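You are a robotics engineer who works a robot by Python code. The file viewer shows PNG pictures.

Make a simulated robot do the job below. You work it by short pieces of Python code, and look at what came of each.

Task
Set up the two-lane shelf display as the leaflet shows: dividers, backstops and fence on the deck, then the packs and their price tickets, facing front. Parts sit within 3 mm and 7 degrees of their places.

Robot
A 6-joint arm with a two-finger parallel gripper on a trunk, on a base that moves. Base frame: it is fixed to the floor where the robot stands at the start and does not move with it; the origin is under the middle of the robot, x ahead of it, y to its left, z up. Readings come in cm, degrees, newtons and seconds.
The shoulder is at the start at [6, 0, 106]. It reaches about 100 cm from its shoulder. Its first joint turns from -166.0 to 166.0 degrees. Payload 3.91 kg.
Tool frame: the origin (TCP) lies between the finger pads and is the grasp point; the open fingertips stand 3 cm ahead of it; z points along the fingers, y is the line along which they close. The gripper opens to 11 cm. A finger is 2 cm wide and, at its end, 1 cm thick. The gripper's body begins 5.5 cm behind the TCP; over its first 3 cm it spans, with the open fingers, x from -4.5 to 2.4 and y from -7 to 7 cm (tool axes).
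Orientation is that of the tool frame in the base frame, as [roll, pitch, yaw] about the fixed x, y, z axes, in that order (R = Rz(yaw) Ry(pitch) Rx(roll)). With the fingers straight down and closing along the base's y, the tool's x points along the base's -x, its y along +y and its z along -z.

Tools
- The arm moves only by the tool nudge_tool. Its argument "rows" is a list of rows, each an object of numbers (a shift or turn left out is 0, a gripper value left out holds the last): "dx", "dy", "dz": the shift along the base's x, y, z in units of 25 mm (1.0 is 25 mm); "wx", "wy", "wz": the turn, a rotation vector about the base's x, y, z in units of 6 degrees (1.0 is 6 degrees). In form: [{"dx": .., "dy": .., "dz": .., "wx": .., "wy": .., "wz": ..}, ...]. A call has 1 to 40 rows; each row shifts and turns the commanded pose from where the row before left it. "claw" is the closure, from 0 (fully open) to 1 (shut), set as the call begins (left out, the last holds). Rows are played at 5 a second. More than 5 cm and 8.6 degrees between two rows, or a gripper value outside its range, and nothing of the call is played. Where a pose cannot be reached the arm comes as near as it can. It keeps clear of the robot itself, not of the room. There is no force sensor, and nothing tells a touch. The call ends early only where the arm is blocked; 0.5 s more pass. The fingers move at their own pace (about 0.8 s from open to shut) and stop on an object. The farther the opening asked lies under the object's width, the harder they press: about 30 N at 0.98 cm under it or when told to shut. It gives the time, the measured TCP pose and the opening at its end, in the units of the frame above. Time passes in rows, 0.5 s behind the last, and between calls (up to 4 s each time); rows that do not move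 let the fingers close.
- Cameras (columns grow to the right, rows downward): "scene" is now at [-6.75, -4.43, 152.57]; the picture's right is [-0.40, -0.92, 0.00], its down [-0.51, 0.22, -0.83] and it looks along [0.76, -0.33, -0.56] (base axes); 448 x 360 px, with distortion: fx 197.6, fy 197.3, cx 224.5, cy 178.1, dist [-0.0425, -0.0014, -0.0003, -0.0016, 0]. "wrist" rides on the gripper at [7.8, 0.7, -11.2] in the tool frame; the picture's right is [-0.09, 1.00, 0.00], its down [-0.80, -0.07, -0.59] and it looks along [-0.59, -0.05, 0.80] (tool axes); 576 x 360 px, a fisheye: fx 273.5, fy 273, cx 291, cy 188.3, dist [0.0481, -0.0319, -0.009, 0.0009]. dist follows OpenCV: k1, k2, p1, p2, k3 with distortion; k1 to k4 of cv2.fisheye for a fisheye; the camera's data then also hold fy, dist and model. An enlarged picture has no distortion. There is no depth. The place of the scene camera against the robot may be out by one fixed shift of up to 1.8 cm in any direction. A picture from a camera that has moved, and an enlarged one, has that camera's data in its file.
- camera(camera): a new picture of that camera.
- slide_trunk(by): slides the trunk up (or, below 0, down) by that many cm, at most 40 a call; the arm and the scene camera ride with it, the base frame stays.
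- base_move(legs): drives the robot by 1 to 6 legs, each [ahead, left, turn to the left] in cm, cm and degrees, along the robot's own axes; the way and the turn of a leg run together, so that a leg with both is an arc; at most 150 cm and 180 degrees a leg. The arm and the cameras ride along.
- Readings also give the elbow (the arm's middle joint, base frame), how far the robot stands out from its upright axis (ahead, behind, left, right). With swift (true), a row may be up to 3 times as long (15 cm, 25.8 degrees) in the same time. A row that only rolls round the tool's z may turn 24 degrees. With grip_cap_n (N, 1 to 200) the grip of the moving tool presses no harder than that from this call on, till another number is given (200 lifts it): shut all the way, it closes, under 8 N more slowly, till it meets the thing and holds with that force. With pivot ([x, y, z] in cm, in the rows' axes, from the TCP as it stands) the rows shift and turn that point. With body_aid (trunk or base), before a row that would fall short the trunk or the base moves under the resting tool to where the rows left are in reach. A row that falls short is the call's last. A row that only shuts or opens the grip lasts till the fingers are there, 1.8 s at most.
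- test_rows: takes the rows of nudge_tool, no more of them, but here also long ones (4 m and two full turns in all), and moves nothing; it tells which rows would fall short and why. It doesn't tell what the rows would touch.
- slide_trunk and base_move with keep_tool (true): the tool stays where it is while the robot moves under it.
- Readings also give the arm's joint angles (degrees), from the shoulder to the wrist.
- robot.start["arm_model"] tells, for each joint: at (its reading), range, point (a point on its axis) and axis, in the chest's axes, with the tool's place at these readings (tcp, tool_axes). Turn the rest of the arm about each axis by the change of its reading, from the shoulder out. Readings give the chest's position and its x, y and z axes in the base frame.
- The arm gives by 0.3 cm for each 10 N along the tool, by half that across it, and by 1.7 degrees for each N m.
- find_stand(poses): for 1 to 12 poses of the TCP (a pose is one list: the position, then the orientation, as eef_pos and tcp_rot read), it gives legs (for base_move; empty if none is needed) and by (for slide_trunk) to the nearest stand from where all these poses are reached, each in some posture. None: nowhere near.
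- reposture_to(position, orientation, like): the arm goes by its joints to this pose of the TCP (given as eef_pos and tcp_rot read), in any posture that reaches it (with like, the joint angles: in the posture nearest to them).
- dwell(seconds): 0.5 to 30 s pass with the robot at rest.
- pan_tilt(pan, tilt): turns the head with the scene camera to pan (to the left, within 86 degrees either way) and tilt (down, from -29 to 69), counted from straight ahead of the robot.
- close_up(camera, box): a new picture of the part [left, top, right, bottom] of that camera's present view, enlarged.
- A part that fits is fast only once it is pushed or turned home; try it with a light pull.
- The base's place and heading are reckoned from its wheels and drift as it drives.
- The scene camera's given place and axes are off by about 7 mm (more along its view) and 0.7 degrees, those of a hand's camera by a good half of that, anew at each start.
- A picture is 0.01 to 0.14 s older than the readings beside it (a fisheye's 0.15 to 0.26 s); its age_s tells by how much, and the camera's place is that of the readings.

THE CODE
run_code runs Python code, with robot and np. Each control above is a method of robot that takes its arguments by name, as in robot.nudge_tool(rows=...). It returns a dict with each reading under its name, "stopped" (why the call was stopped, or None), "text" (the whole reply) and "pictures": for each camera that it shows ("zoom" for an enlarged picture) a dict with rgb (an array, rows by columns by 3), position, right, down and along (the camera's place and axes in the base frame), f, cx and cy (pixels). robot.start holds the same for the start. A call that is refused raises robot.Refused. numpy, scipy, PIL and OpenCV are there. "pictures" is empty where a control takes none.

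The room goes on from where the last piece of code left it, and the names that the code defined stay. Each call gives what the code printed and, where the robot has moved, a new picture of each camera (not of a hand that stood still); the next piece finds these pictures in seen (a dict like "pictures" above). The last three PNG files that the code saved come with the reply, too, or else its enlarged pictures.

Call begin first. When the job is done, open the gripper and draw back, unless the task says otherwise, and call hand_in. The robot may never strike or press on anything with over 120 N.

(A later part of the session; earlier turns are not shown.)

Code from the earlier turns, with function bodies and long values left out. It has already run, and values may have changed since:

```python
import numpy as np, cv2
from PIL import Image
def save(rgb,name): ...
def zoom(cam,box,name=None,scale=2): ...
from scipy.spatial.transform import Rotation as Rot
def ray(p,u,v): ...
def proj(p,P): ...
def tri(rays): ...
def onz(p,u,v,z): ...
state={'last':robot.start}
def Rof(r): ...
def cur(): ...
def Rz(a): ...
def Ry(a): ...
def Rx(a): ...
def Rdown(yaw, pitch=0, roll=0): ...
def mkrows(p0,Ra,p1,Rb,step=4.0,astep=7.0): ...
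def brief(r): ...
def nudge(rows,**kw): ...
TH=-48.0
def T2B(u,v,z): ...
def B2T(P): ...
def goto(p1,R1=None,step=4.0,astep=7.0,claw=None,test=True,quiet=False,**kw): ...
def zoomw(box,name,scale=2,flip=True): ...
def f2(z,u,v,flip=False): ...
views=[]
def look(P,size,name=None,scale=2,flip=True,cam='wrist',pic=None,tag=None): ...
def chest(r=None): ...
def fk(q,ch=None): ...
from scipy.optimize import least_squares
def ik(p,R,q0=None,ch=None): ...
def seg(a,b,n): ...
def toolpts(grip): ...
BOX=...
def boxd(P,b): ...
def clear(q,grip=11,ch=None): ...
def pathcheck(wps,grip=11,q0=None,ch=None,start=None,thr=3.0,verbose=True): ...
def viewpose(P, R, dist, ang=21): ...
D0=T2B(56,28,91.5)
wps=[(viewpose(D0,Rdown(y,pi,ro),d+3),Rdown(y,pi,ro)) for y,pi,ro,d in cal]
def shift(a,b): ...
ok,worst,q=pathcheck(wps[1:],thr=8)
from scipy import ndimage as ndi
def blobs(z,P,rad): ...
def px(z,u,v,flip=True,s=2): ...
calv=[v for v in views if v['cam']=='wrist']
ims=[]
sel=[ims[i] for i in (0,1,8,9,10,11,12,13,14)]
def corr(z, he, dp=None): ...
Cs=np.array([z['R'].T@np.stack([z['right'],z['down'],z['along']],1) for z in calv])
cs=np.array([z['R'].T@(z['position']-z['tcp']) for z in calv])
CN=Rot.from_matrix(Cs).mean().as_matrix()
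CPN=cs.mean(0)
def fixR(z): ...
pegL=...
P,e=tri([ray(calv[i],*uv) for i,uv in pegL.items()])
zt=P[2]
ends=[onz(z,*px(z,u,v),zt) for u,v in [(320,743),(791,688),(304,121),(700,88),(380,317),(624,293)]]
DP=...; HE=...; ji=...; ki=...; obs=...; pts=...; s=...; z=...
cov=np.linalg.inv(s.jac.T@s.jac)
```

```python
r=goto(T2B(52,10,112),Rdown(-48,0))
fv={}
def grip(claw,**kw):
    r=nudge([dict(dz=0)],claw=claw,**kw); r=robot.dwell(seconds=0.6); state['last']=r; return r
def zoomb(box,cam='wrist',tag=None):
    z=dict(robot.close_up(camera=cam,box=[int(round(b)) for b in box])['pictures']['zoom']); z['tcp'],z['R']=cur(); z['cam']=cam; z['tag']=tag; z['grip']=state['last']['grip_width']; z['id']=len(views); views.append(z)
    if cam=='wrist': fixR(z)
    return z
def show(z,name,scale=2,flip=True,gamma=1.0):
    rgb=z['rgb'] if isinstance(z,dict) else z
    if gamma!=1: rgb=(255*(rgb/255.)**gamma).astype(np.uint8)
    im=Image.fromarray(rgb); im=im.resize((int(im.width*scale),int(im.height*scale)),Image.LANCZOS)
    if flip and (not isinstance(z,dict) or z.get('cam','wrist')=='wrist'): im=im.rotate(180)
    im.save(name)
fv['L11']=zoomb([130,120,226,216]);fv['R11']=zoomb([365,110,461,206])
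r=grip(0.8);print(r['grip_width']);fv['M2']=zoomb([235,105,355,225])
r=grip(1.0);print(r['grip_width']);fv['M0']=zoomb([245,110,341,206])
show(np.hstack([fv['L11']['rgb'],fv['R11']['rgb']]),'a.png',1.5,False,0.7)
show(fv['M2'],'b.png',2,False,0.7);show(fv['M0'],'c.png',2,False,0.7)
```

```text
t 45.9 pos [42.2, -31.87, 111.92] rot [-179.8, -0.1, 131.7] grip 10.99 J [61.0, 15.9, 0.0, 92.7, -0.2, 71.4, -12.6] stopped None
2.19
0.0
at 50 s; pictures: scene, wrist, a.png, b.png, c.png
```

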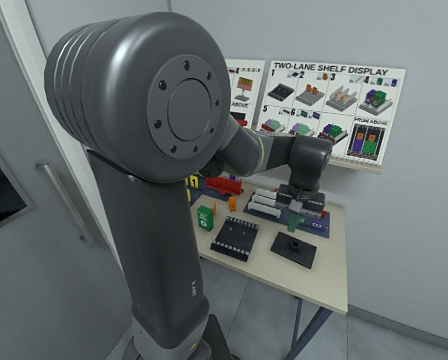

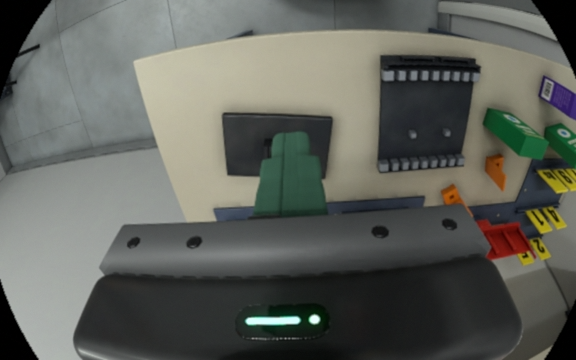

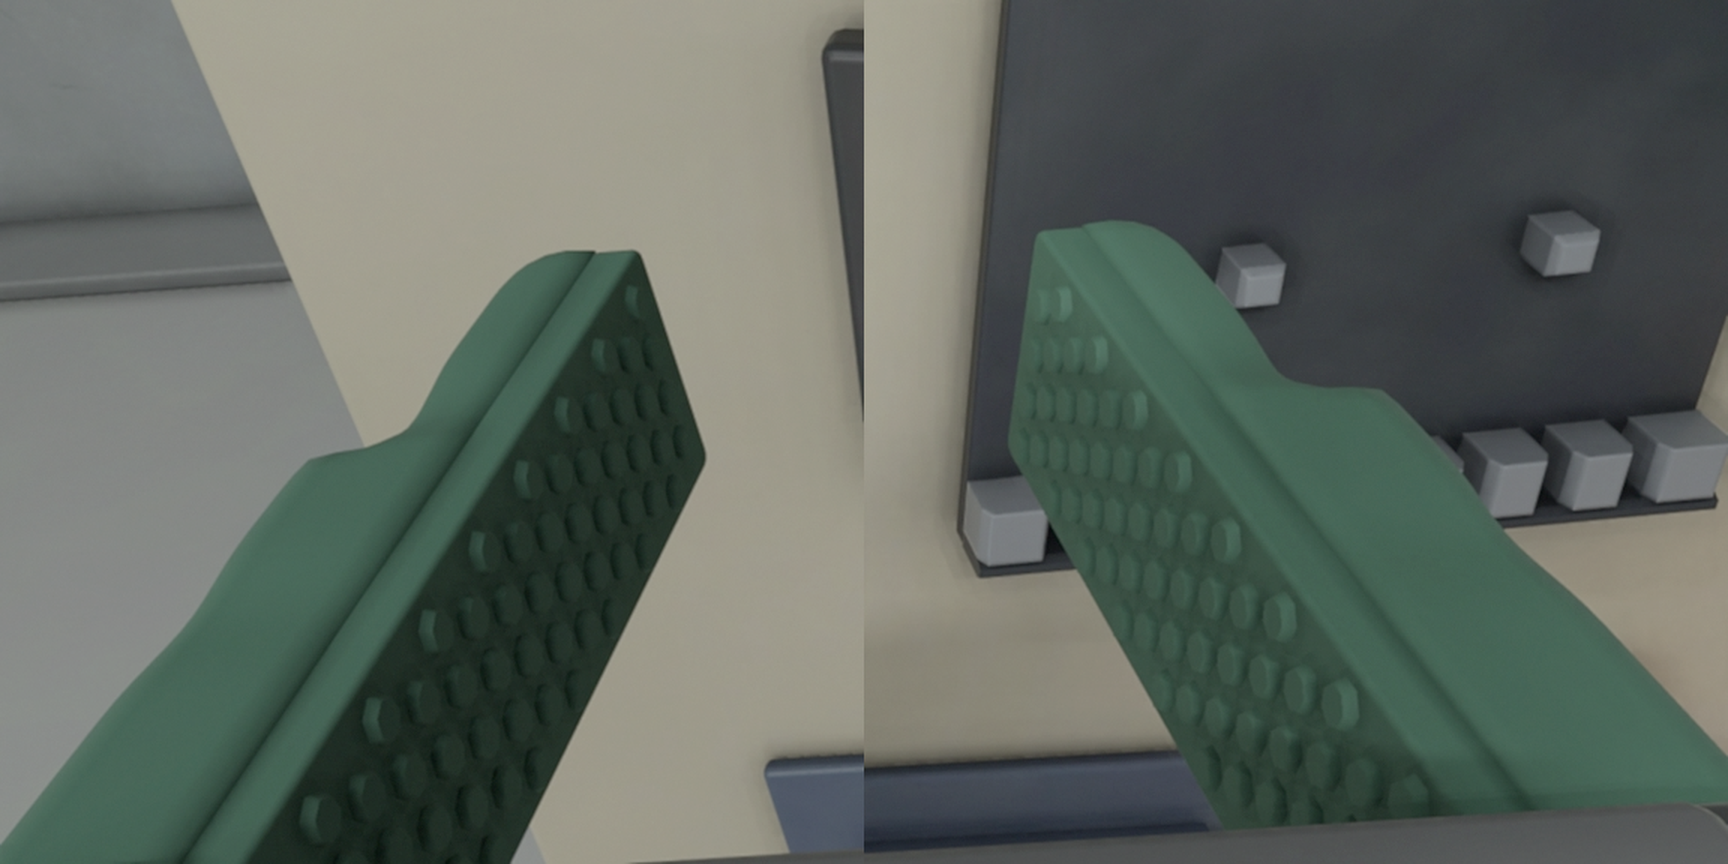

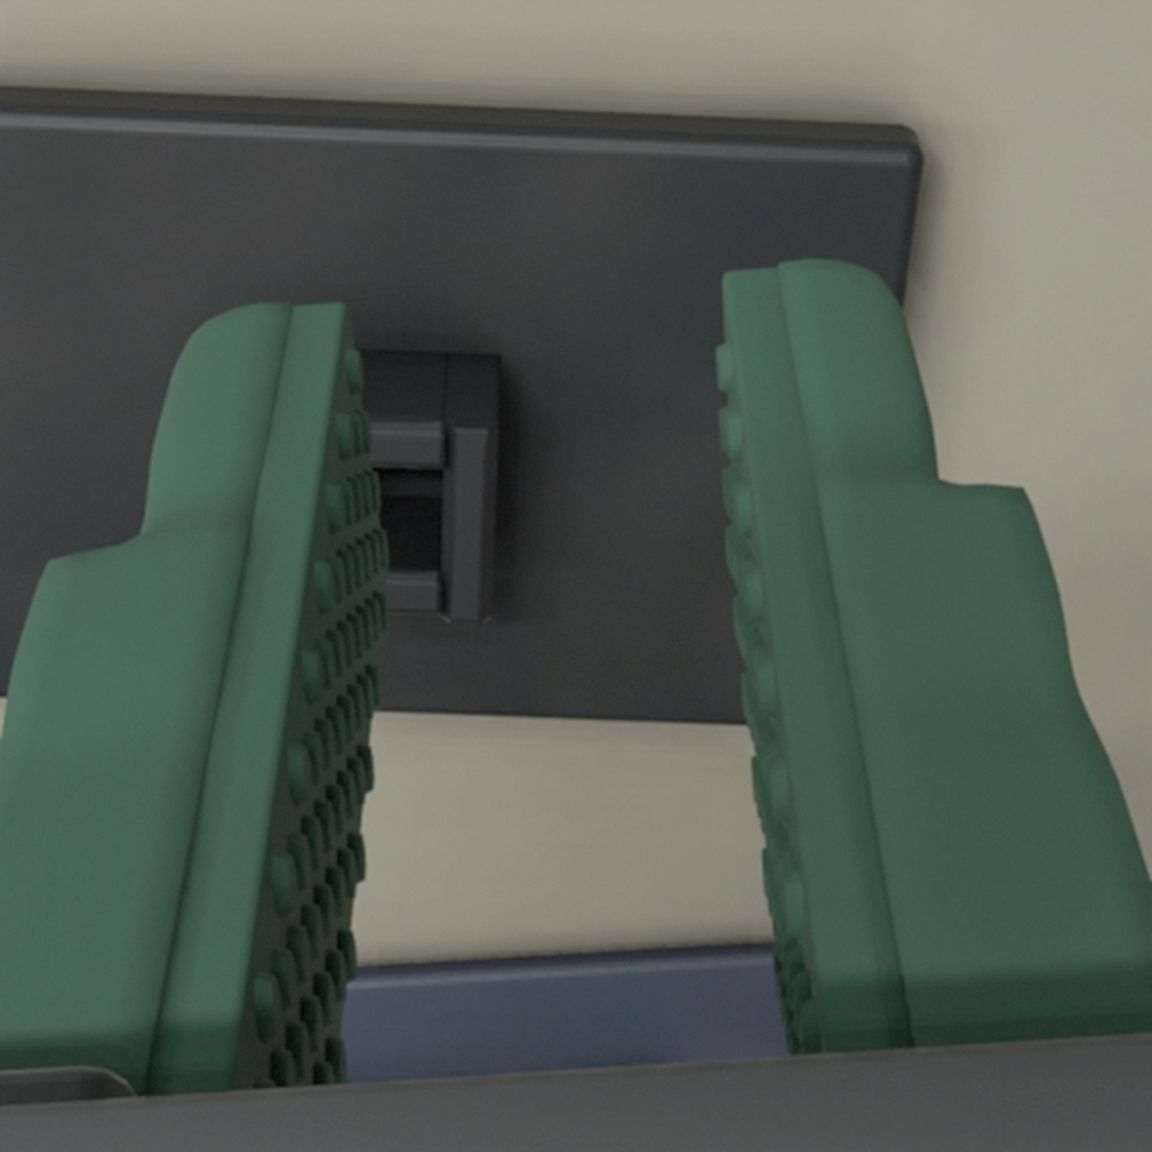

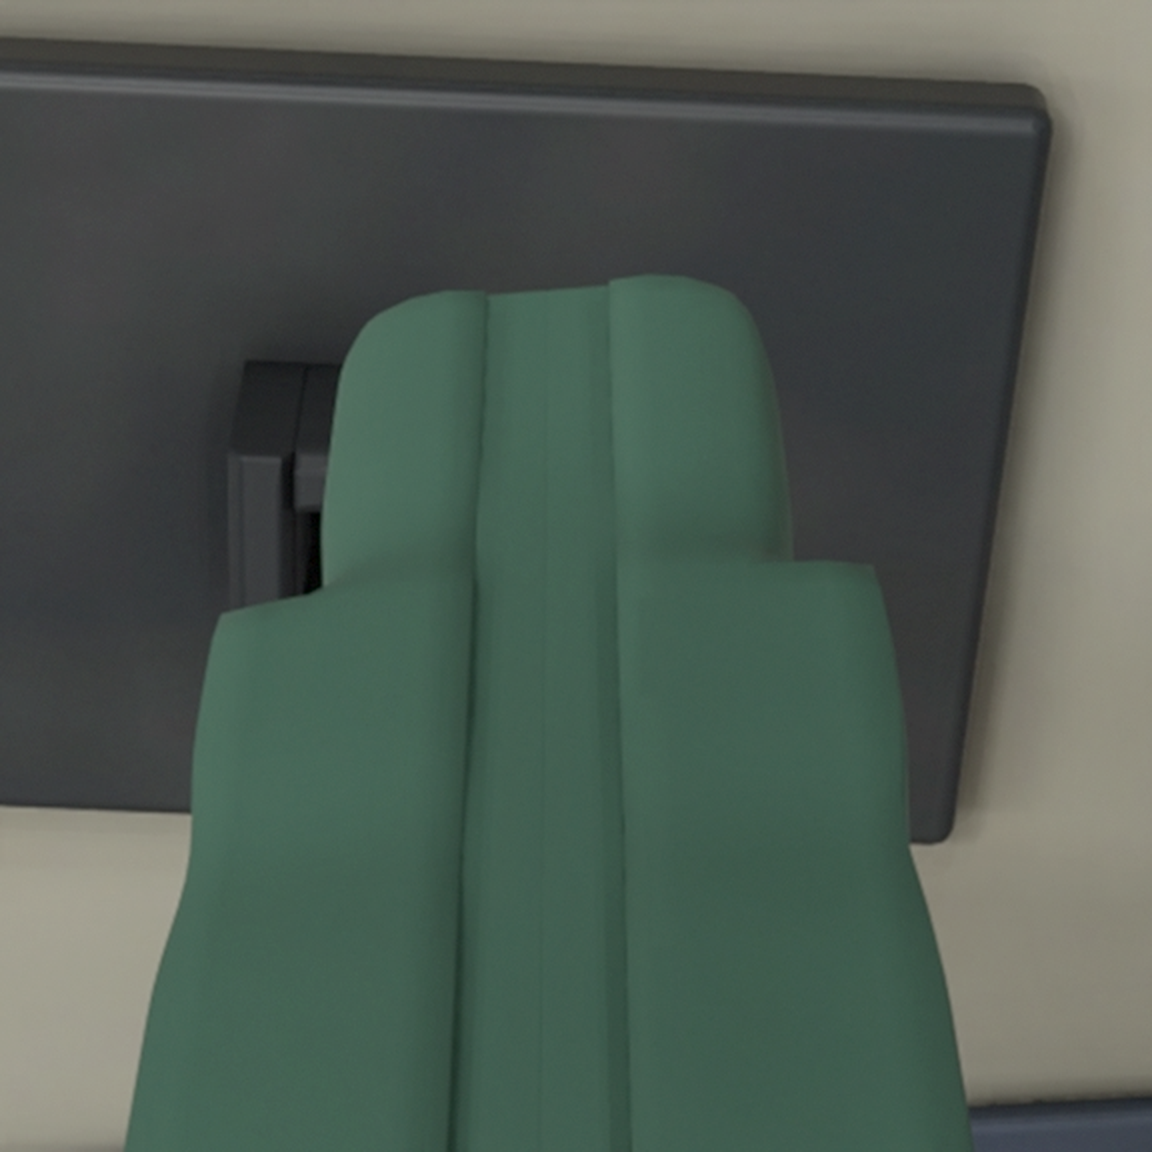

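```python
def toolray(z,u,v,he=None):
    he=HE if he is None else he
    C=Rot.from_rotvec(he[3:6]).as_matrix()@CN
    d=C@np.array([(u-z['cx'])/z['f'],(v-z['cy'])/z['f'],1]);return CPN+he[:3],d/np.linalg.norm(d)
def ony(z,uv,y,he=None):
    o,d=toolray(z,*uv,he);return o+d*(y-o[1])/d[1]
def shifted(z,uv,y):
    o,d=toolray(z,*uv);return o-np.array([0,y,0]),d
L,Rr=fv['L11'],fv['R11']
A=[shifted(L,px(L,638,250,False,1.5),-5.495),shifted(Rr,px(Rr,1037-864,232,False,1.5),5.495),shifted(fv['M2'],px(fv['M2'],346,303,False),-1.095),shifted(fv['M2'],px(fv['M2'],723,271,False),1.095),shifted(fv['M0'],px(fv['M0'],548,290,False),0)]
P,e=tri(A);print('near corner',P,np.array(e))
B=[shifted(L,px(L,708,458,False,1.5),-5.495),shifted(Rr,px(Rr,1007-864,447,False,1.5),5.495)]
P2,e=tri(B);print('far corner',P2,np.array(e))
M0=fv['M0']
def onx(z,uv,x):
    o,d=toolray(z,*uv);return o+d*(x-o[0])/d[0]
for uv in [(548,290),(546,600),(539,1150),(487,293),(610,283),(322,585),(793,560),(220,614),(875,567),(190,860),(910,850),(126,1150),(970,1150)]: print(uv,onx(M0,px(M0,*uv,False),P[0]))
```

```text
near corner [1.11 0.02 2.9 ] [0.01 0.01 0.04 0.05 0.  ]
far corner [-0.83  0.02  2.96] [0. 0.]
(548, 290) [1.11 0.02 2.91]
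(546, 600) [ 1.11  0.02 -0.01]
(539, 1150) [ 1.11  0.01 -3.45]
(487, 293) [ 1.11 -0.28  2.93]
(610, 283) [1.11 0.31 2.94]
(322, 585) [ 1.11 -0.91  0.25]
(793, 560) [1.11 1.02 0.16]
(220, 614) [ 1.11 -1.32  0.07]
(875, 567) [1.11 1.35 0.06]
(190, 860) [ 1.11 -1.28 -1.69]
(910, 850) [ 1.11  1.31 -1.94]
(126, 1150) [ 1.11 -1.33 -3.31]
(970, 1150) [ 1.11  1.35 -3.58]
at 50 s; pictures: none, as the robot has not moved
```

```python
FOBS=[(L,px(L,638,250,False,1.5),-5.495,1),(Rr,px(Rr,1037-864,232,False,1.5),5.495,1),(fv['M2'],px(fv['M2'],346,303,False),-1.095,1),(fv['M2'],px(fv['M2'],723,271,False),1.095,1),(M0,px(M0,548,290,False),0,1),(L,px(L,708,458,False,1.5),-5.495,-1),(Rr,px(Rr,1007-864,447,False,1.5),5.495,-1)]
def tproj(z,P,he=None):
    he=HE if he is None else he
    C=Rot.from_rotvec(he[3:6]).as_matrix()@CN; c=(np.atleast_2d(P)-CPN-he[:3])@C
    return np.stack([z['cx']+z['f']*c[:,0]/c[:,2],z['cy']+z['f']*c[:,1]/c[:,2]],1)
use=[k for k in range(len(calv)) if k not in (3,4,5,6)]
def f(x):
    he=x[:6];fw,fz=x[-2:];x=x[:-2];dp=x[6:6+6*len(calv)].reshape(-1,6);P=x[6+6*len(calv):].reshape(-1,3);res=[]
    for k,z in enumerate(calv):
        m=ki==k;res.append(((proj(corr(z,he,dp[k]),P[ji[m]])-obs[m,2:])/0.4).ravel())
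    wt=np.array([1 if k in use else 0.3 for k in range(len(calv))])[:,None]
    res+=[(wt*dp[:,:3]/0.07).ravel(),(wt*dp[:,3:]/np.radians(0.08)).ravel(),he[:3]/0.4,he[3:]/np.radians(0.4)]
    for z,uv,y,sx in FOBS: res.append((tproj(z,[sx*fw,y,fz],he)[0]-uv)/2.5)
    res.append([(fz-3)/0.1])
    return np.concatenate(res)
s=least_squares(f,np.r_[HE,DP.ravel(),pts.ravel(),0.97,3.0],loss='soft_l1',x_scale='jac',max_nfev=40)
HE=s.x[:6];DP=s.x[6:6+6*len(calv)].reshape(-1,6);pts=s.x[6+6*len(calv):-2].reshape(-1,3)
print(HE[:3],np.degrees(HE[3:]),s.x[-2:],s.fun[-15:]);print(np.c_[DP[:,:3],np.degrees(DP[:,3:])])
fr,bk=pts[:7],pts[7:14]
bdir=(fr[0]-fr[6]+bk[0]-bk[6]);adir=bk.mean(0)-fr.mean(0)
print('pitch',np.linalg.norm(bdir)/12,'span',np.linalg.norm(adir),'headings',np.degrees(np.arctan2(adir[1],adir[0])),np.degrees(np.arctan2(bdir[1],bdir[0]))-90,'tilt',np.degrees(adir[2]/np.linalg.norm(adir)),np.degrees(bdir[2]/np.linalg.norm(bdir)))
DY=(np.degrees(np.arctan2(adir[1],adir[0]))+np.degrees(np.arctan2(bdir[1],bdir[0]))-90)/2
DO=pts[:14].mean(0);print(DO,B2T(DO),DY)
def B2D(P): return (np.array(P)-DO)@Rz(DY)
def D2B(P): return np.array(P,float)@Rz(DY).T+DO
np.set_printoptions(precision=3);print(B2D(pts));np.set_printoptions(precision=2)
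```

```text
[-0.45 -0.13  0.1 ] [ 0.07  0.14 -0.07] [0.96 3.07] [ 0.15 -0.21 -0.14  0.03  1.56 -0.23 -1.58  0.38  0.07  0.2  -0.27  0.22 -0.05  0.27  0.7 ]
[[-0.02  0.03  0.06  0.01  0.01  0.01]
 [-0.05 -0.1  -0.05  0.    0.01 -0.17]
 [-0.06 -0.03  0.03  0.02  0.02 -0.  ]
 [-0.08 -0.03  0.17  0.07 -0.03  0.  ]
 [-0.08 -0.02  0.35  0.02 -0.05  0.  ]
 [ 0.09 -0.02  0.3  -0.06 -0.14  0.11]
 [ 0.07 -0.04  0.3  -0.06 -0.16  0.13]
 [ 0.12 -0.01  0.01 -0.02 -0.03  0.08]
 [ 0.01  0.03 -0.01 -0.01 -0.02  0.  ]
 [-0.05 -0.01 -0.05  0.01  0.04 -0.04]
 [-0.04  0.   -0.   -0.16  0.01  0.06]
 [ 0.   -0.   -0.03  0.01  0.    0.04]
 [ 0.02  0.02  0.01  0.02  0.   -0.01]
 [-0.02 -0.04  0.   -0.02  0.02 -0.05]
 [ 0.09  0.04 -0.02  0.02 -0.01  0.02]
 [ 0.06  0.04 -0.02  0.03 -0.04 -0.03]]
pitch 1.5865171238201556 span 13.47790414254992 headings -46.50517009884155 -46.46597033117101 tilt -0.09132824142605134 0.13283973930262097
[ 60.9  -24.83  90.1 ] [59.2  28.64 90.1 ] -46.48557021500628
[[-6.74   4.759  0.018]
 [-6.739  3.174  0.017]
 [-6.74   1.588  0.014]
 [-6.738  0.002  0.007]
 [-6.739 -1.583  0.01 ]
 [-6.739 -3.169  0.006]
 [-6.738 -4.756  0.003]
 [ 6.735  4.76   0.01 ]
 [ 6.734  3.174  0.007]
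 [ 6.737  1.587 -0.007]
 [ 6.738 -0.002 -0.008]
 [ 6.745 -1.592 -0.029]
 [ 6.744 -3.18  -0.027]
 [ 6.739 -4.763 -0.02 ]
 [ 1.911  3.16  -0.249]
 [ 1.912 -2.399 -0.252]
 [-6.741  6.464  0.02 ]
 [-6.735 -6.491 -0.024]
 [ 6.732  6.466  0.011]
 [ 6.765 -6.506 -0.066]]
at 50 s; pictures: none, as the robot has not moved
```

```python
f0=f
def f(x):
    P=x[6+6*len(calv):-2].reshape(-1,3)
    return np.r_[f0(x),((np.linalg.norm(P[0]-P[6])+np.linalg.norm(P[7]-P[13]))/12-1.6)/0.002,(P[:7,2].mean()-P[7:14,2].mean())/0.01,(P[0,2]+P[7,2]-P[6,2]-P[13,2])/0.02]
s=least_squares(f,s.x,loss='soft_l1',x_scale='jac',max_nfev=40)
HE=s.x[:6];DP=s.x[6:6+6*len(calv)].reshape(-1,6);pts=s.x[6+6*len(calv):-2].reshape(-1,3)
print(HE[:3],np.degrees(HE[3:]),s.x[-2:],s.fun[-18:])
fr,bk=pts[:7],pts[7:14];bdir=(fr[0]-fr[6]+bk[0]-bk[6]);adir=bk.mean(0)-fr.mean(0)
DY=(np.degrees(np.arctan2(adir[1],adir[0]))+np.degrees(np.arctan2(bdir[1],bdir[0]))-90)/2;DO=pts[:14].mean(0)
print(DO,DY,np.linalg.norm(bdir)/12,np.linalg.norm(adir));print(np.round(B2D(pts),3).tolist())
TEETH=B2D(pts)
def Rd(yaw=0,pitch=0,roll=0): return Rdown(DY+yaw,pitch,roll)
def locate(z,idx=None,rad=None,verbose=True,dp0=None):
    idx=np.arange(20) if idx is None else np.array(idx);P=D2B(TEETH[idx]);dp=np.zeros(6) if dp0 is None else dp0
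    for it in range(3):
        zz=corr(z,HE,dp);sc=zz['f']/np.linalg.norm(P.mean(0)-zz['position'])
        uv=proj(zz,P);ins=(uv>0.7*sc).all(1)&(uv<575-0.7*sc).all(1)
        b,mask=blobs(zz,P[ins],1.1*sc);o=[]
        for j in np.nonzero(ins)[0]:
            d=np.linalg.norm(b[:,:2]-uv[j],axis=1)
            if d.min()<(0.5 if it==0 else 0.12)*sc: o.append((j,*b[d.argmin(),:2]))
        o=np.array(o);j=o[:,0].astype(int)
        g=lambda dp:np.r_[((proj(corr(z,HE,dp),P[j])-o[:,1:])/(0.015*sc)).ravel(),dp[:3]/0.12,dp[3:]/np.radians(0.12)]
        s=least_squares(g,dp,loss='cauchy' if it else 'soft_l1');dp=s.x
    if verbose: print('locate n',len(j),'med res mm',np.median(np.abs(s.fun[:-6]))*0.15,'dp',dp[:3],np.degrees(dp[3:]))
    z['dp']=dp;return dp
def C(z): return corr(z,HE,z.get('dp')) if z['cam']=='wrist' else z
r=grip(0.0)
R=Rd(0,-14);r=goto(D2B([-2,0,20]),R)
r=goto(viewpose(D2B([-8,0,0]),R,21,ang=16),R);r=robot.dwell(seconds=0.6);state['last']=r
zA=look(D2B([0,0,0]),230);fixR(zA);dp=locate(zA)
zB=look(D2B([-8,3.5,0]),110);fixR(zB);zB['dp']=dp
zC=look(D2B([-8,-3.5,0]),110);fixR(zC);zC['dp']=dp
show(zB,'a.png',2,True,0.5);show(zC,'b.png',2,True,0.5);print(B2D(C(zB)['position']))
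```

```text
[-0.42 -0.12 -0.01] [ 0.09  0.12 -0.09] [0.96 2.99] [ 0.71 -0.27 -0.77  0.24  1.64 -0.19 -1.73  0.48  0.03  0.29  0.3   0.35 -0.69  0.65 -0.05 -1.54  0.58  0.48]
[ 60.93 -24.88  90.03] -46.48095895871727 1.5969244524225565 13.55976888097101
[[-6.781, 4.79, 0.001], [-6.78, 3.193, 0.007], [-6.781, 1.596, 0.005], [-6.779, -0.0, -0.001], [-6.78, -1.596, 0.004], [-6.779, -3.192, 0.001], [-6.779, -4.79, 0.003], [6.779, 4.793, 0.008], [6.775, 3.196, 0.013], [6.777, 1.599, -0.0], [6.779, 0.0, 0.0], [6.786, -1.6, -0.02], [6.785, -3.198, -0.017], [6.778, -4.791, -0.004], [1.924, 3.18, -0.251], [1.925, -2.414, -0.25], [-6.784, 6.504, 0.009], [-6.776, -6.535, -0.025], [6.774, 6.508, 0.014], [6.807, -6.545, -0.056]]
t 53.7 pos [59.66, -23.68, 109.97] rot [-179.7, -14.1, 133.7] grip 11.01 J [36.2, 26.6, 0.0, 82.5, 2.2, 84.9, 9.6] stopped None
t 54.8 pos [58.21, -21.82, 98.37] rot [180.0, -14.0, 133.4] grip 11.01 J [35.7, 33.6, 0.0, 94.2, 2.9, 66.0, 9.5] stopped None
locate n 11 med res mm 0.020832446235258092 dp [ 0.06 -0.01 -0.06] [-0.01  0.04  0.08]
[-8.4   0.56 20.95]
at 55 s; pictures: scene, wrist, a.png, b.png
```

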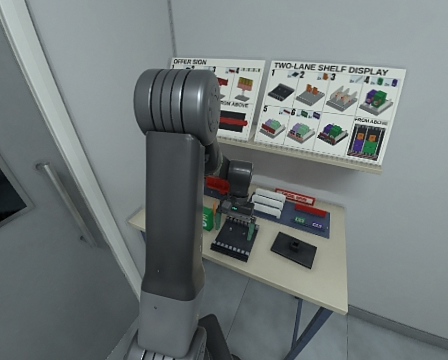

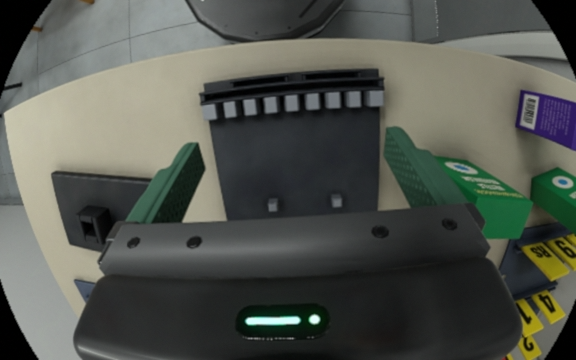

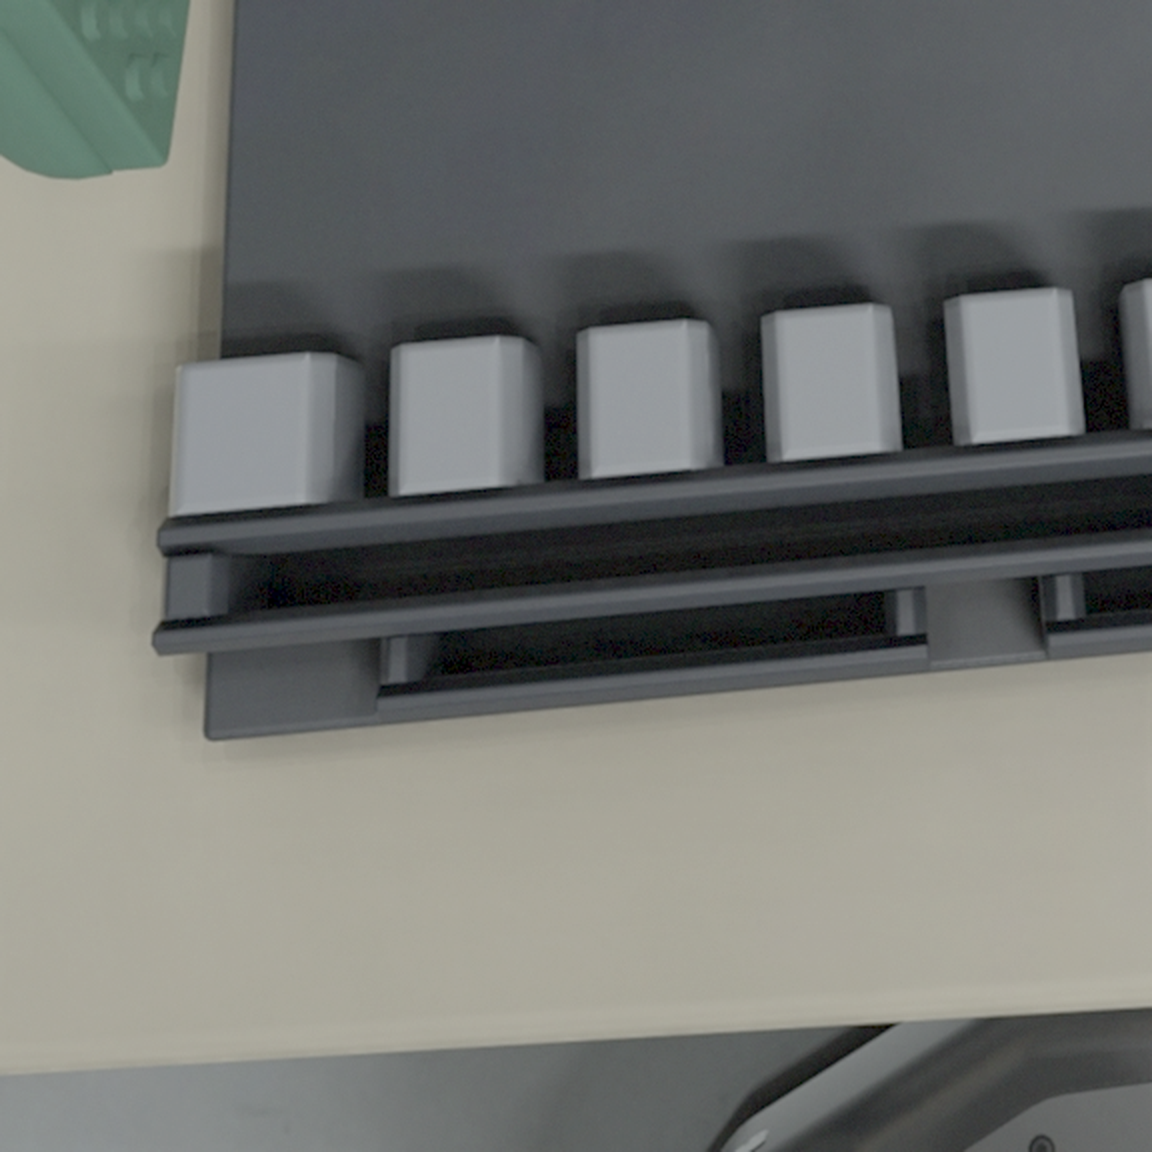

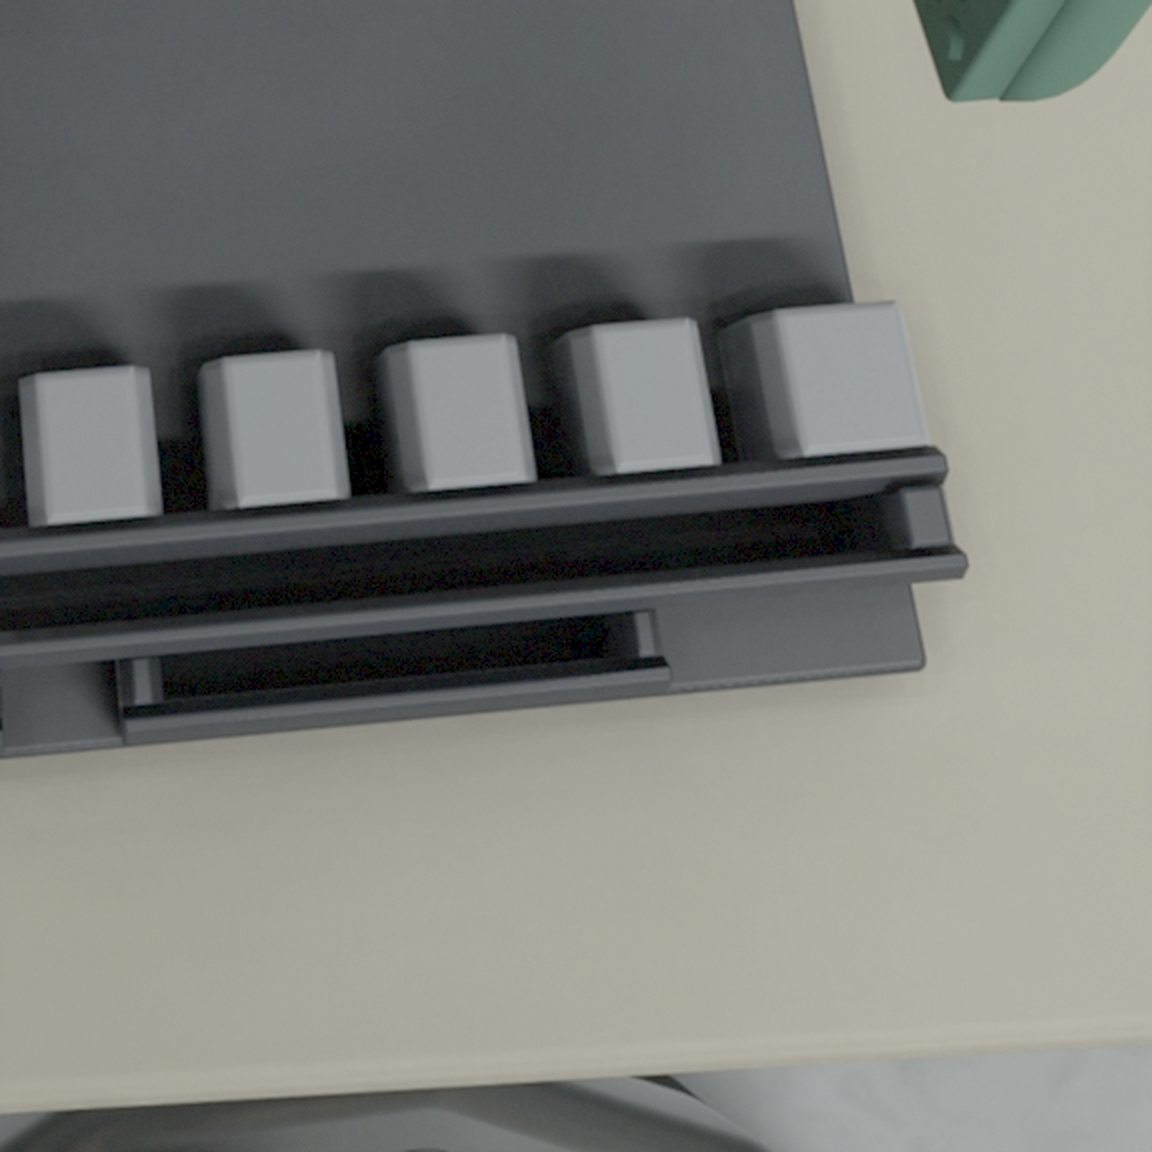

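```python
from PIL import ImageDraw
def rect(zz,o,ex,ey,xr,yr,res=60,gamma=0.6,grid=1.0,lines=True):
    # plane point = o + x*ex + y*ey (base frame); picture: x to the right, y up
    xs=np.arange(xr[0],xr[1],1/res);ys=np.arange(yr[1],yr[0],-1/res);X,Y=np.meshgrid(xs,ys)
    P=np.array(o)+X.reshape(-1,1)*np.array(ex)+Y.reshape(-1,1)*np.array(ey)
    uv=proj(zz,P).astype(np.float32)
    im=cv2.remap(zz['rgb'],uv[:,0].reshape(X.shape),uv[:,1].reshape(X.shape),cv2.INTER_CUBIC)
    im=(255*(im/255.)**gamma).astype(np.uint8);im=np.ascontiguousarray(im)
    for x in np.arange(np.ceil(xr[0]/grid)*grid,xr[1],grid):
        c=int(round((x-xr[0])*res));cv2.putText(im,'%g'%round(x,2),(c+2,12),0,0.4,(255,255,0),1)
        for y in np.arange(np.ceil(yr[0]/grid)*grid,yr[1],grid):
            rr=int(round((yr[1]-y)*res))
            if lines: cv2.drawMarker(im,(c,rr),(255,255,0),cv2.MARKER_CROSS,5,1)
    for y in np.arange(np.ceil(yr[0]/grid)*grid,yr[1],grid):
        cv2.putText(im,'%g'%round(y,2),(2,int(round((yr[1]-y)*res))-2),0,0.4,(255,255,0),1)
    return im
def Dv(v): return Rz(DY)@np.array(v,float)
def safe(wps,grip=None,mind=1.5,ignore=(),**kw):
    ok,worst,q=pathcheck(wps,grip=state['last']['grip_width'] if grip is None else grip,thr=3)
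    assert ok and min(v[0] for k,v in worst.items() if k not in ignore)>mind,'too near'
    for w in wps:
        r=goto(*w,**kw)
        if r['stopped']: break
    return r
def settle(t=0.6):
    r=robot.dwell(seconds=t);state['last']=r;return r
def lookw(P,size,dp=None,**kw):
    z=look(P,size,**kw);fixR(z)
    if dp is not None: z['dp']=dp
    return z
BOX['table']=([45.5,-12,80],[100,72,88.4])
R=Rd(55,32);p=viewpose(D2B([-6,0,0]),R,30)
r=safe([(cur()[0]+[0,0,10],cur()[1]),(p,R)]);settle()
zD=lookw(D2B([-1,0,0]),200);dp=locate(zD)
zE=lookw(D2B([-8,-4,-0.5]),96,dp);zF=lookw(D2B([1.9,-2.4,-0.5]),96,dp)
show(zE,'a.png',2,True,0.5);show(zD,'b.png',2,True,0.6)
```

```text
q end [  69.09   14.55    0.    111.76   40.05   53.48 -101.94] {}
t 56.4 pos [58.17, -22.01, 108.39] rot [180.0, -13.9, 133.4] grip 11.01 J [35.8, 25.0, 0.0, 87.7, 2.7, 81.0, 10.2] stopped None
t 59.7 pos [45.41, -22.01, 102.5] rot [-179.8, 32.0, -171.5] grip 11.01 J [69.0, 14.7, 0.0, 111.9, 40.1, 53.0, -102.0] stopped None
locate n 17 med res mm 0.059044112721715676 dp [-0.13  0.07 -0.15] [-0.08 -0.1  -0.12]
at 60 s; pictures: scene, wrist, a.png, b.png
```

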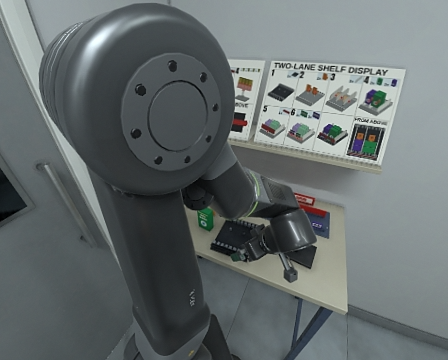

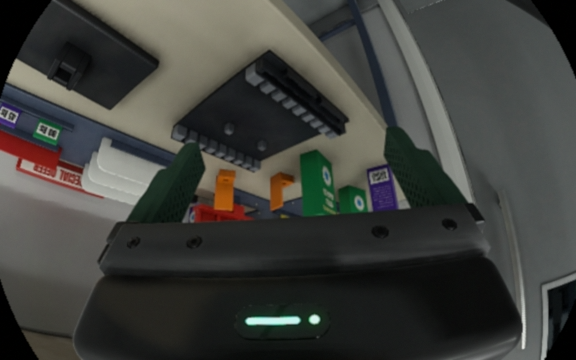

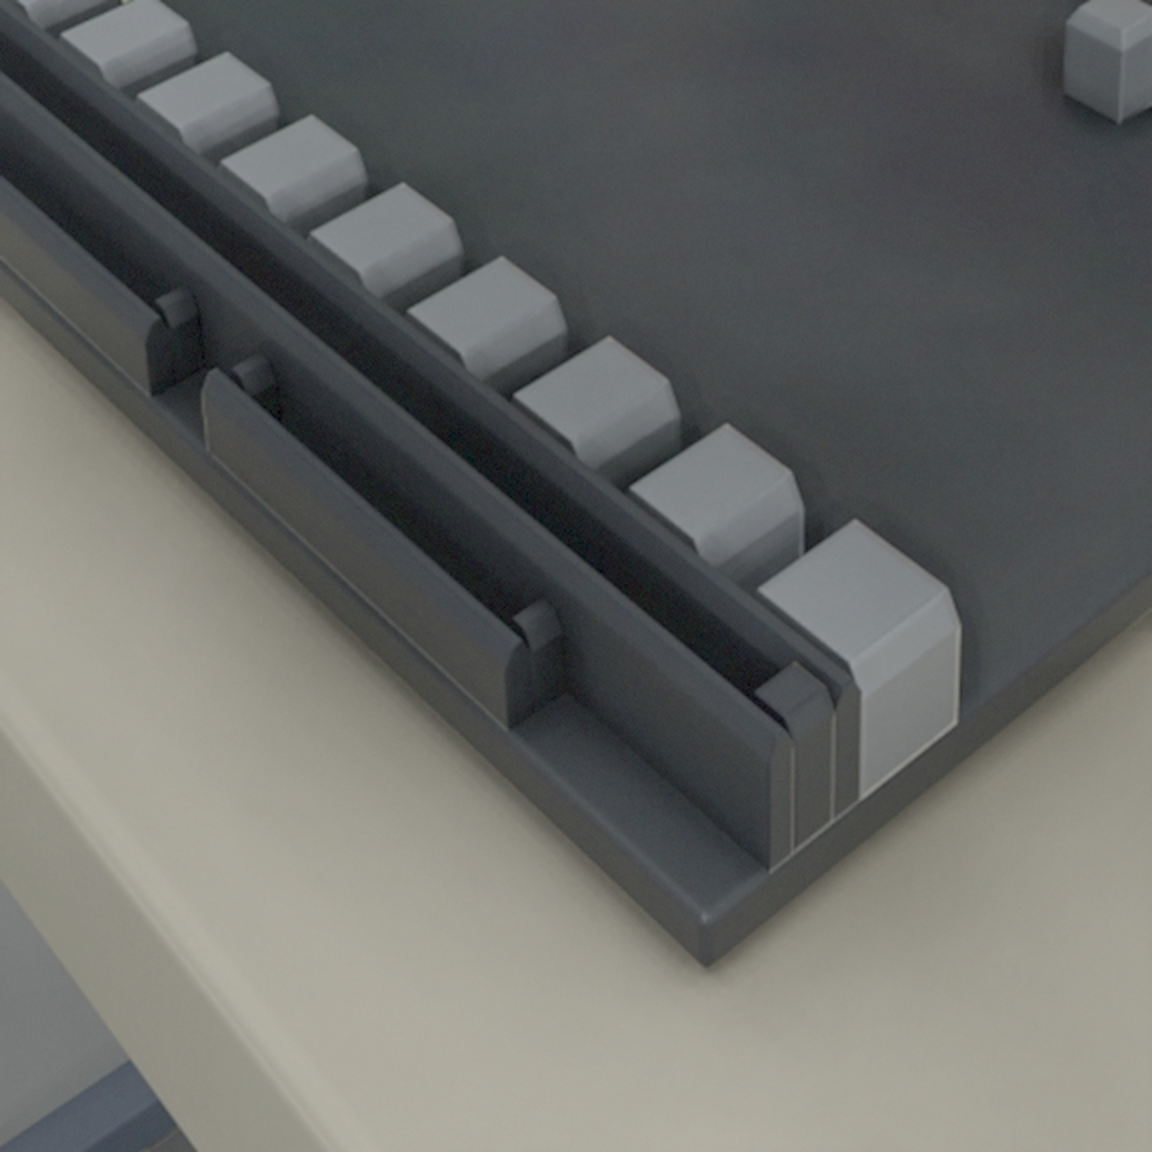

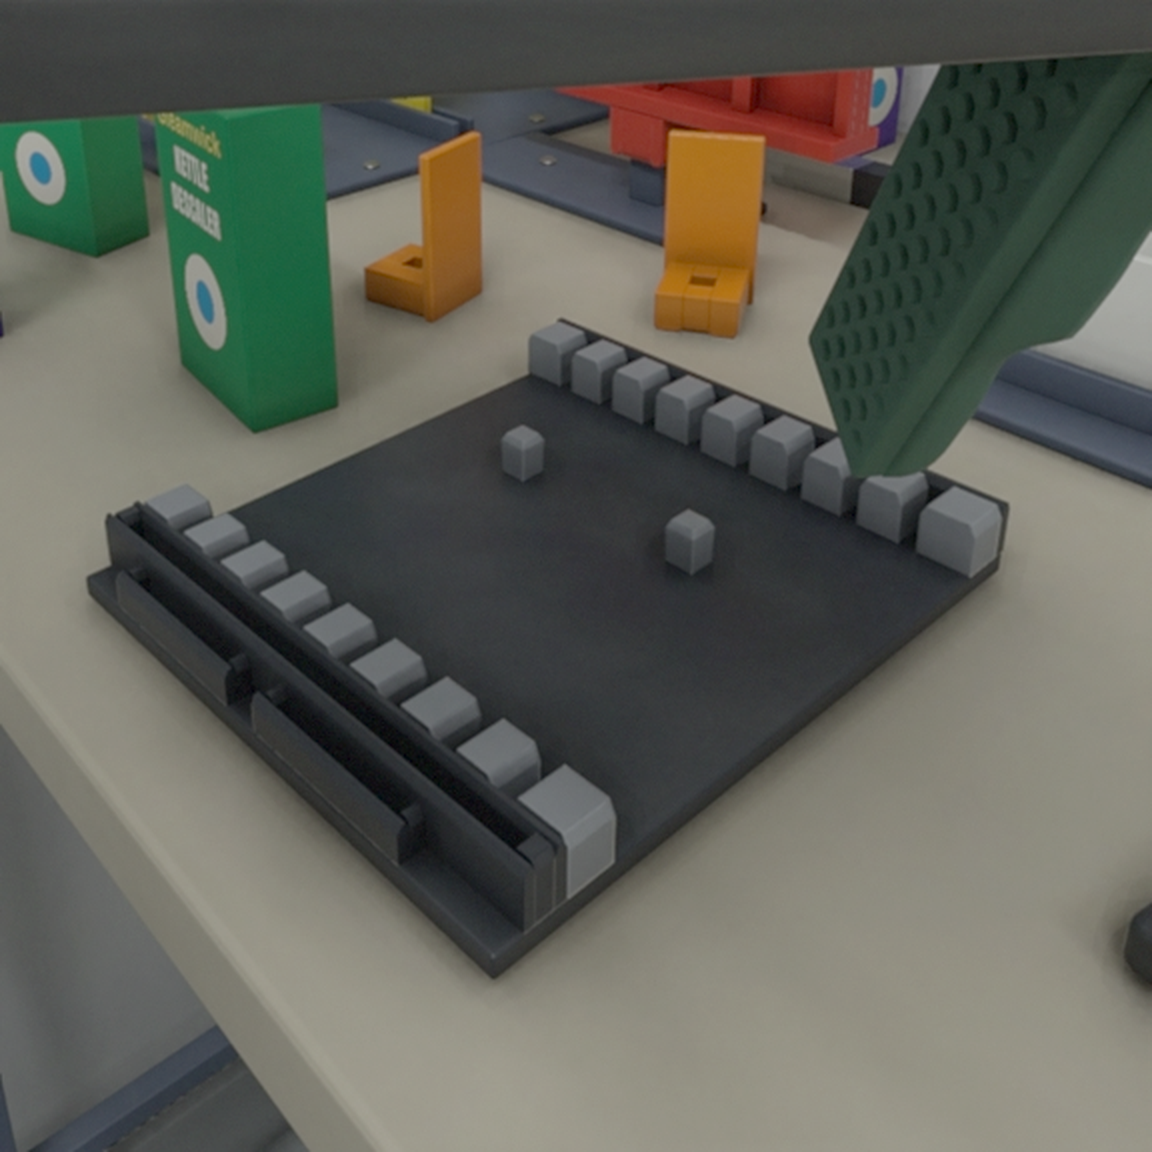

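```python
def R2(z,u,v,flip=True,s=2): return ray(C(z),*px(z,u,v,flip,s))
def triD(*a):
    P,e=tri([R2(*x) for x in a]); return np.round(B2D(P),2),np.round(max(e),2)
def onD(z,u,v,axis,val,flip=True,s=2):
    o,d=R2(z,u,v,flip,s);o=B2D(o);d=d@Rz(DY);return o+d*(val-o[axis])/d[axis]
print('plate FR top',triD((zC,926,664),(zE,706,917)))
print('tooth corner',triD((zC,896,301),(zE,947,588)))
print('pocket R end',triD((zC,669,670),(zE,515,648)))
bR=triD((zC,926,664),(zE,706,917))[0][1]
a=rect(C(zE),D2B([0,-7.2,0]),Dv([1,0,0]),Dv([0,0,1]),(-10.5,-5),(-2.6,1),res=170,gamma=0.45,grid=0.5)
save(a,'a.png')
b=np.hstack([rect(C(zB),D2B([0,0,0]),Dv([0,-1,0]),Dv([1,0,0]),(-7.6,-0.2),(-10.2,-5.5),res=110,gamma=0.45,grid=0.5),rect(C(zC),D2B([0,0,0]),Dv([0,-1,0]),Dv([1,0,0]),(-0.2,7.6),(-10.2,-5.5),res=110,gamma=0.45,grid=0.5)])
save(b,'b.png')
show(zF,'c.png',1.5,True,0.6)
```

```text
plate FR top (array([-9.1 , -7.09, -1.38]), np.float64(0.02))
tooth corner (array([-6.18, -6.99,  0.02]), np.float64(0.01))
pocket R end (array([-8.95, -4.63, -0.54]), np.float64(0.04))
at 60 s; pictures: a.png, b.png, c.png
```

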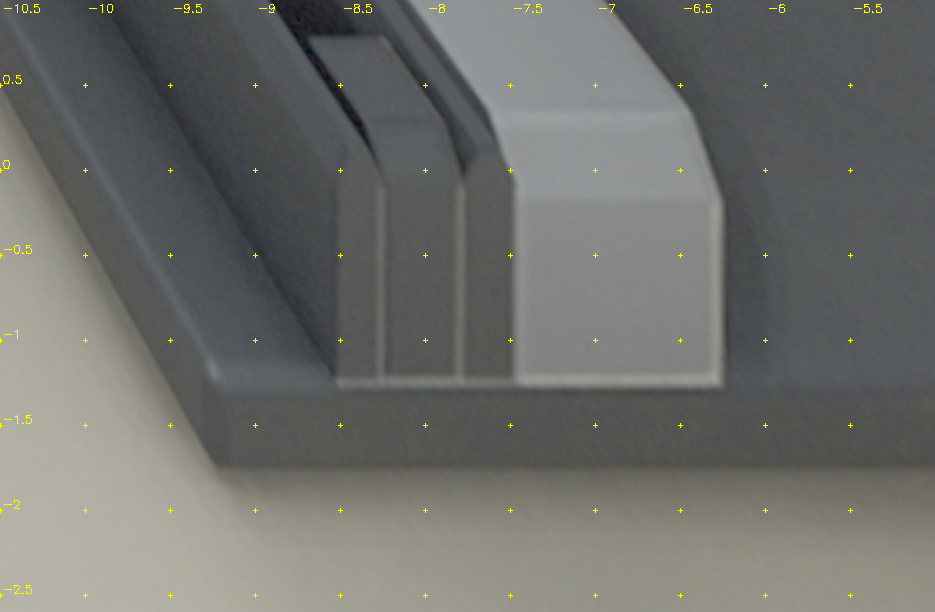

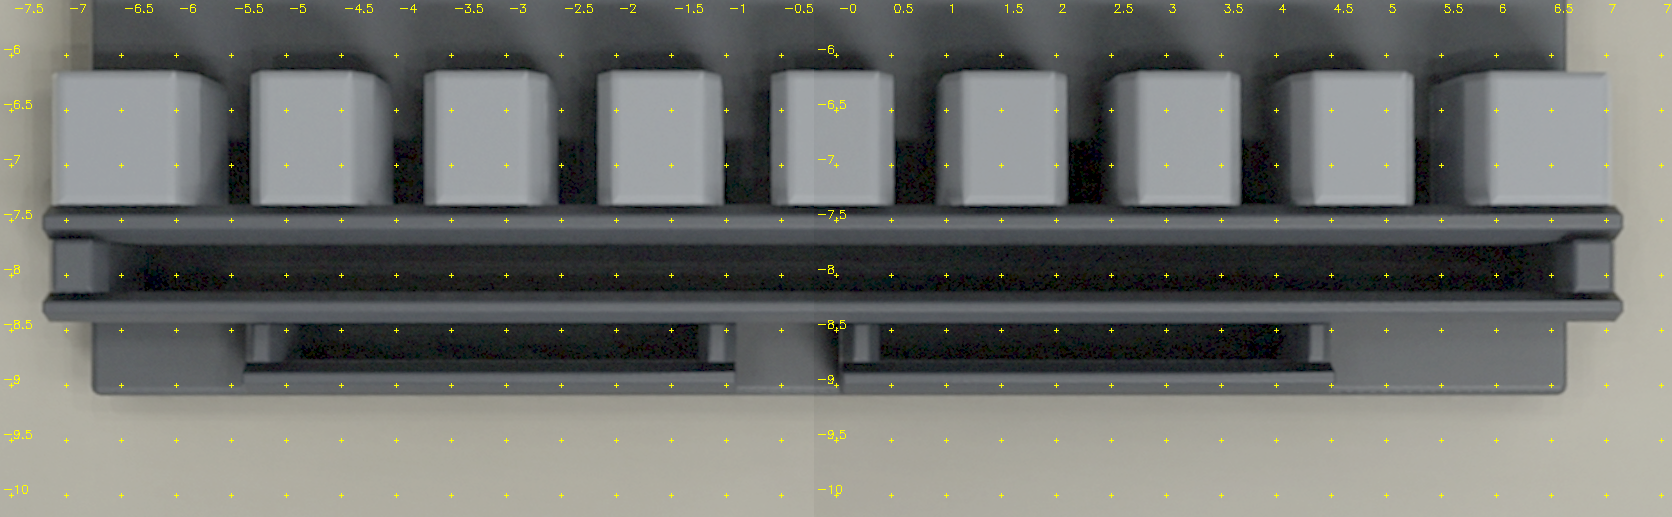

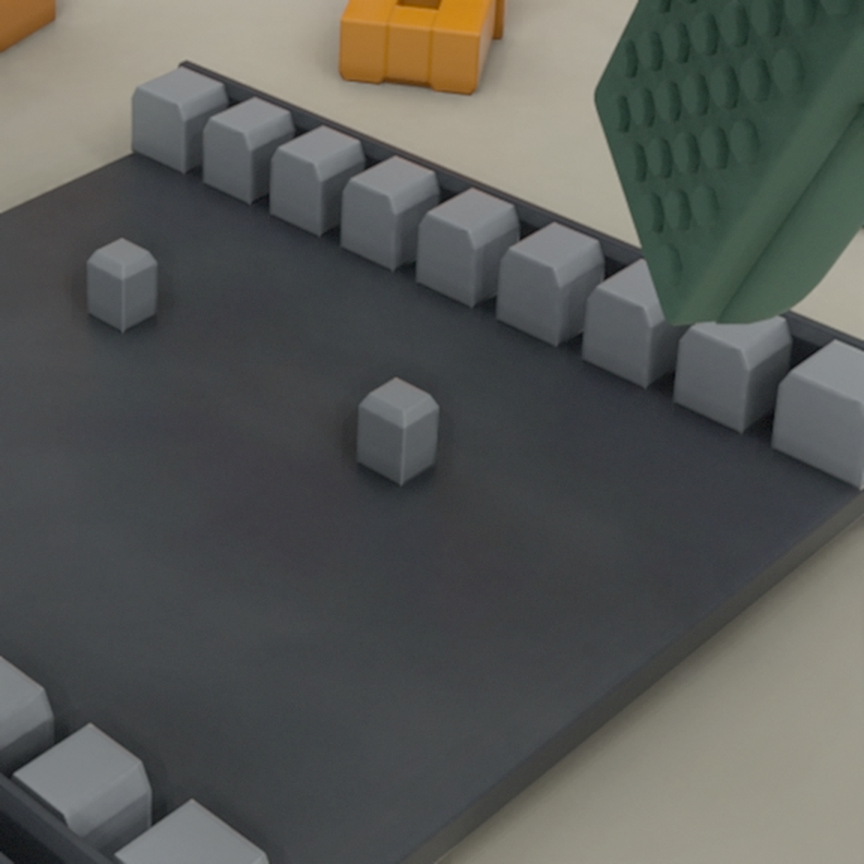

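```python
BOX['shelf']=([72,-13,116],[100,75,160])
R=Rd(0,62);p=T2B(62,12,106)
r=safe([(T2B(52,17,108),Rd(20,35)),(p,R)]);settle()
zG=zoomb([150,30,420,230]);show(zG,'a.png',2,True,0.7);WG=dict(robot.camera(camera='wrist')['pictures']['wrist']);WG['cam']='wrist';fixR(WG)
show(WG,'b.png',3,True,0.7)
```

```text
q end [  77.     22.84    0.    107.95  107.63   27.95 -125.25] {}
t 62.0 pos [47.69, -27.3, 108.06] rot [179.7, 34.7, 153.6] grip 11.01 J [63.0, 7.8, 0.0, 110.0, 33.7, 38.2, -59.1] stopped None
t 63.5 pos [50.25, -38.14, 105.91] rot [179.7, 61.8, 133.6] grip 11.01 J [77.2, 22.6, 0.0, 107.7, 106.0, 28.1, -123.7] stopped None
at 64 s; pictures: scene, wrist, a.png, b.png
```

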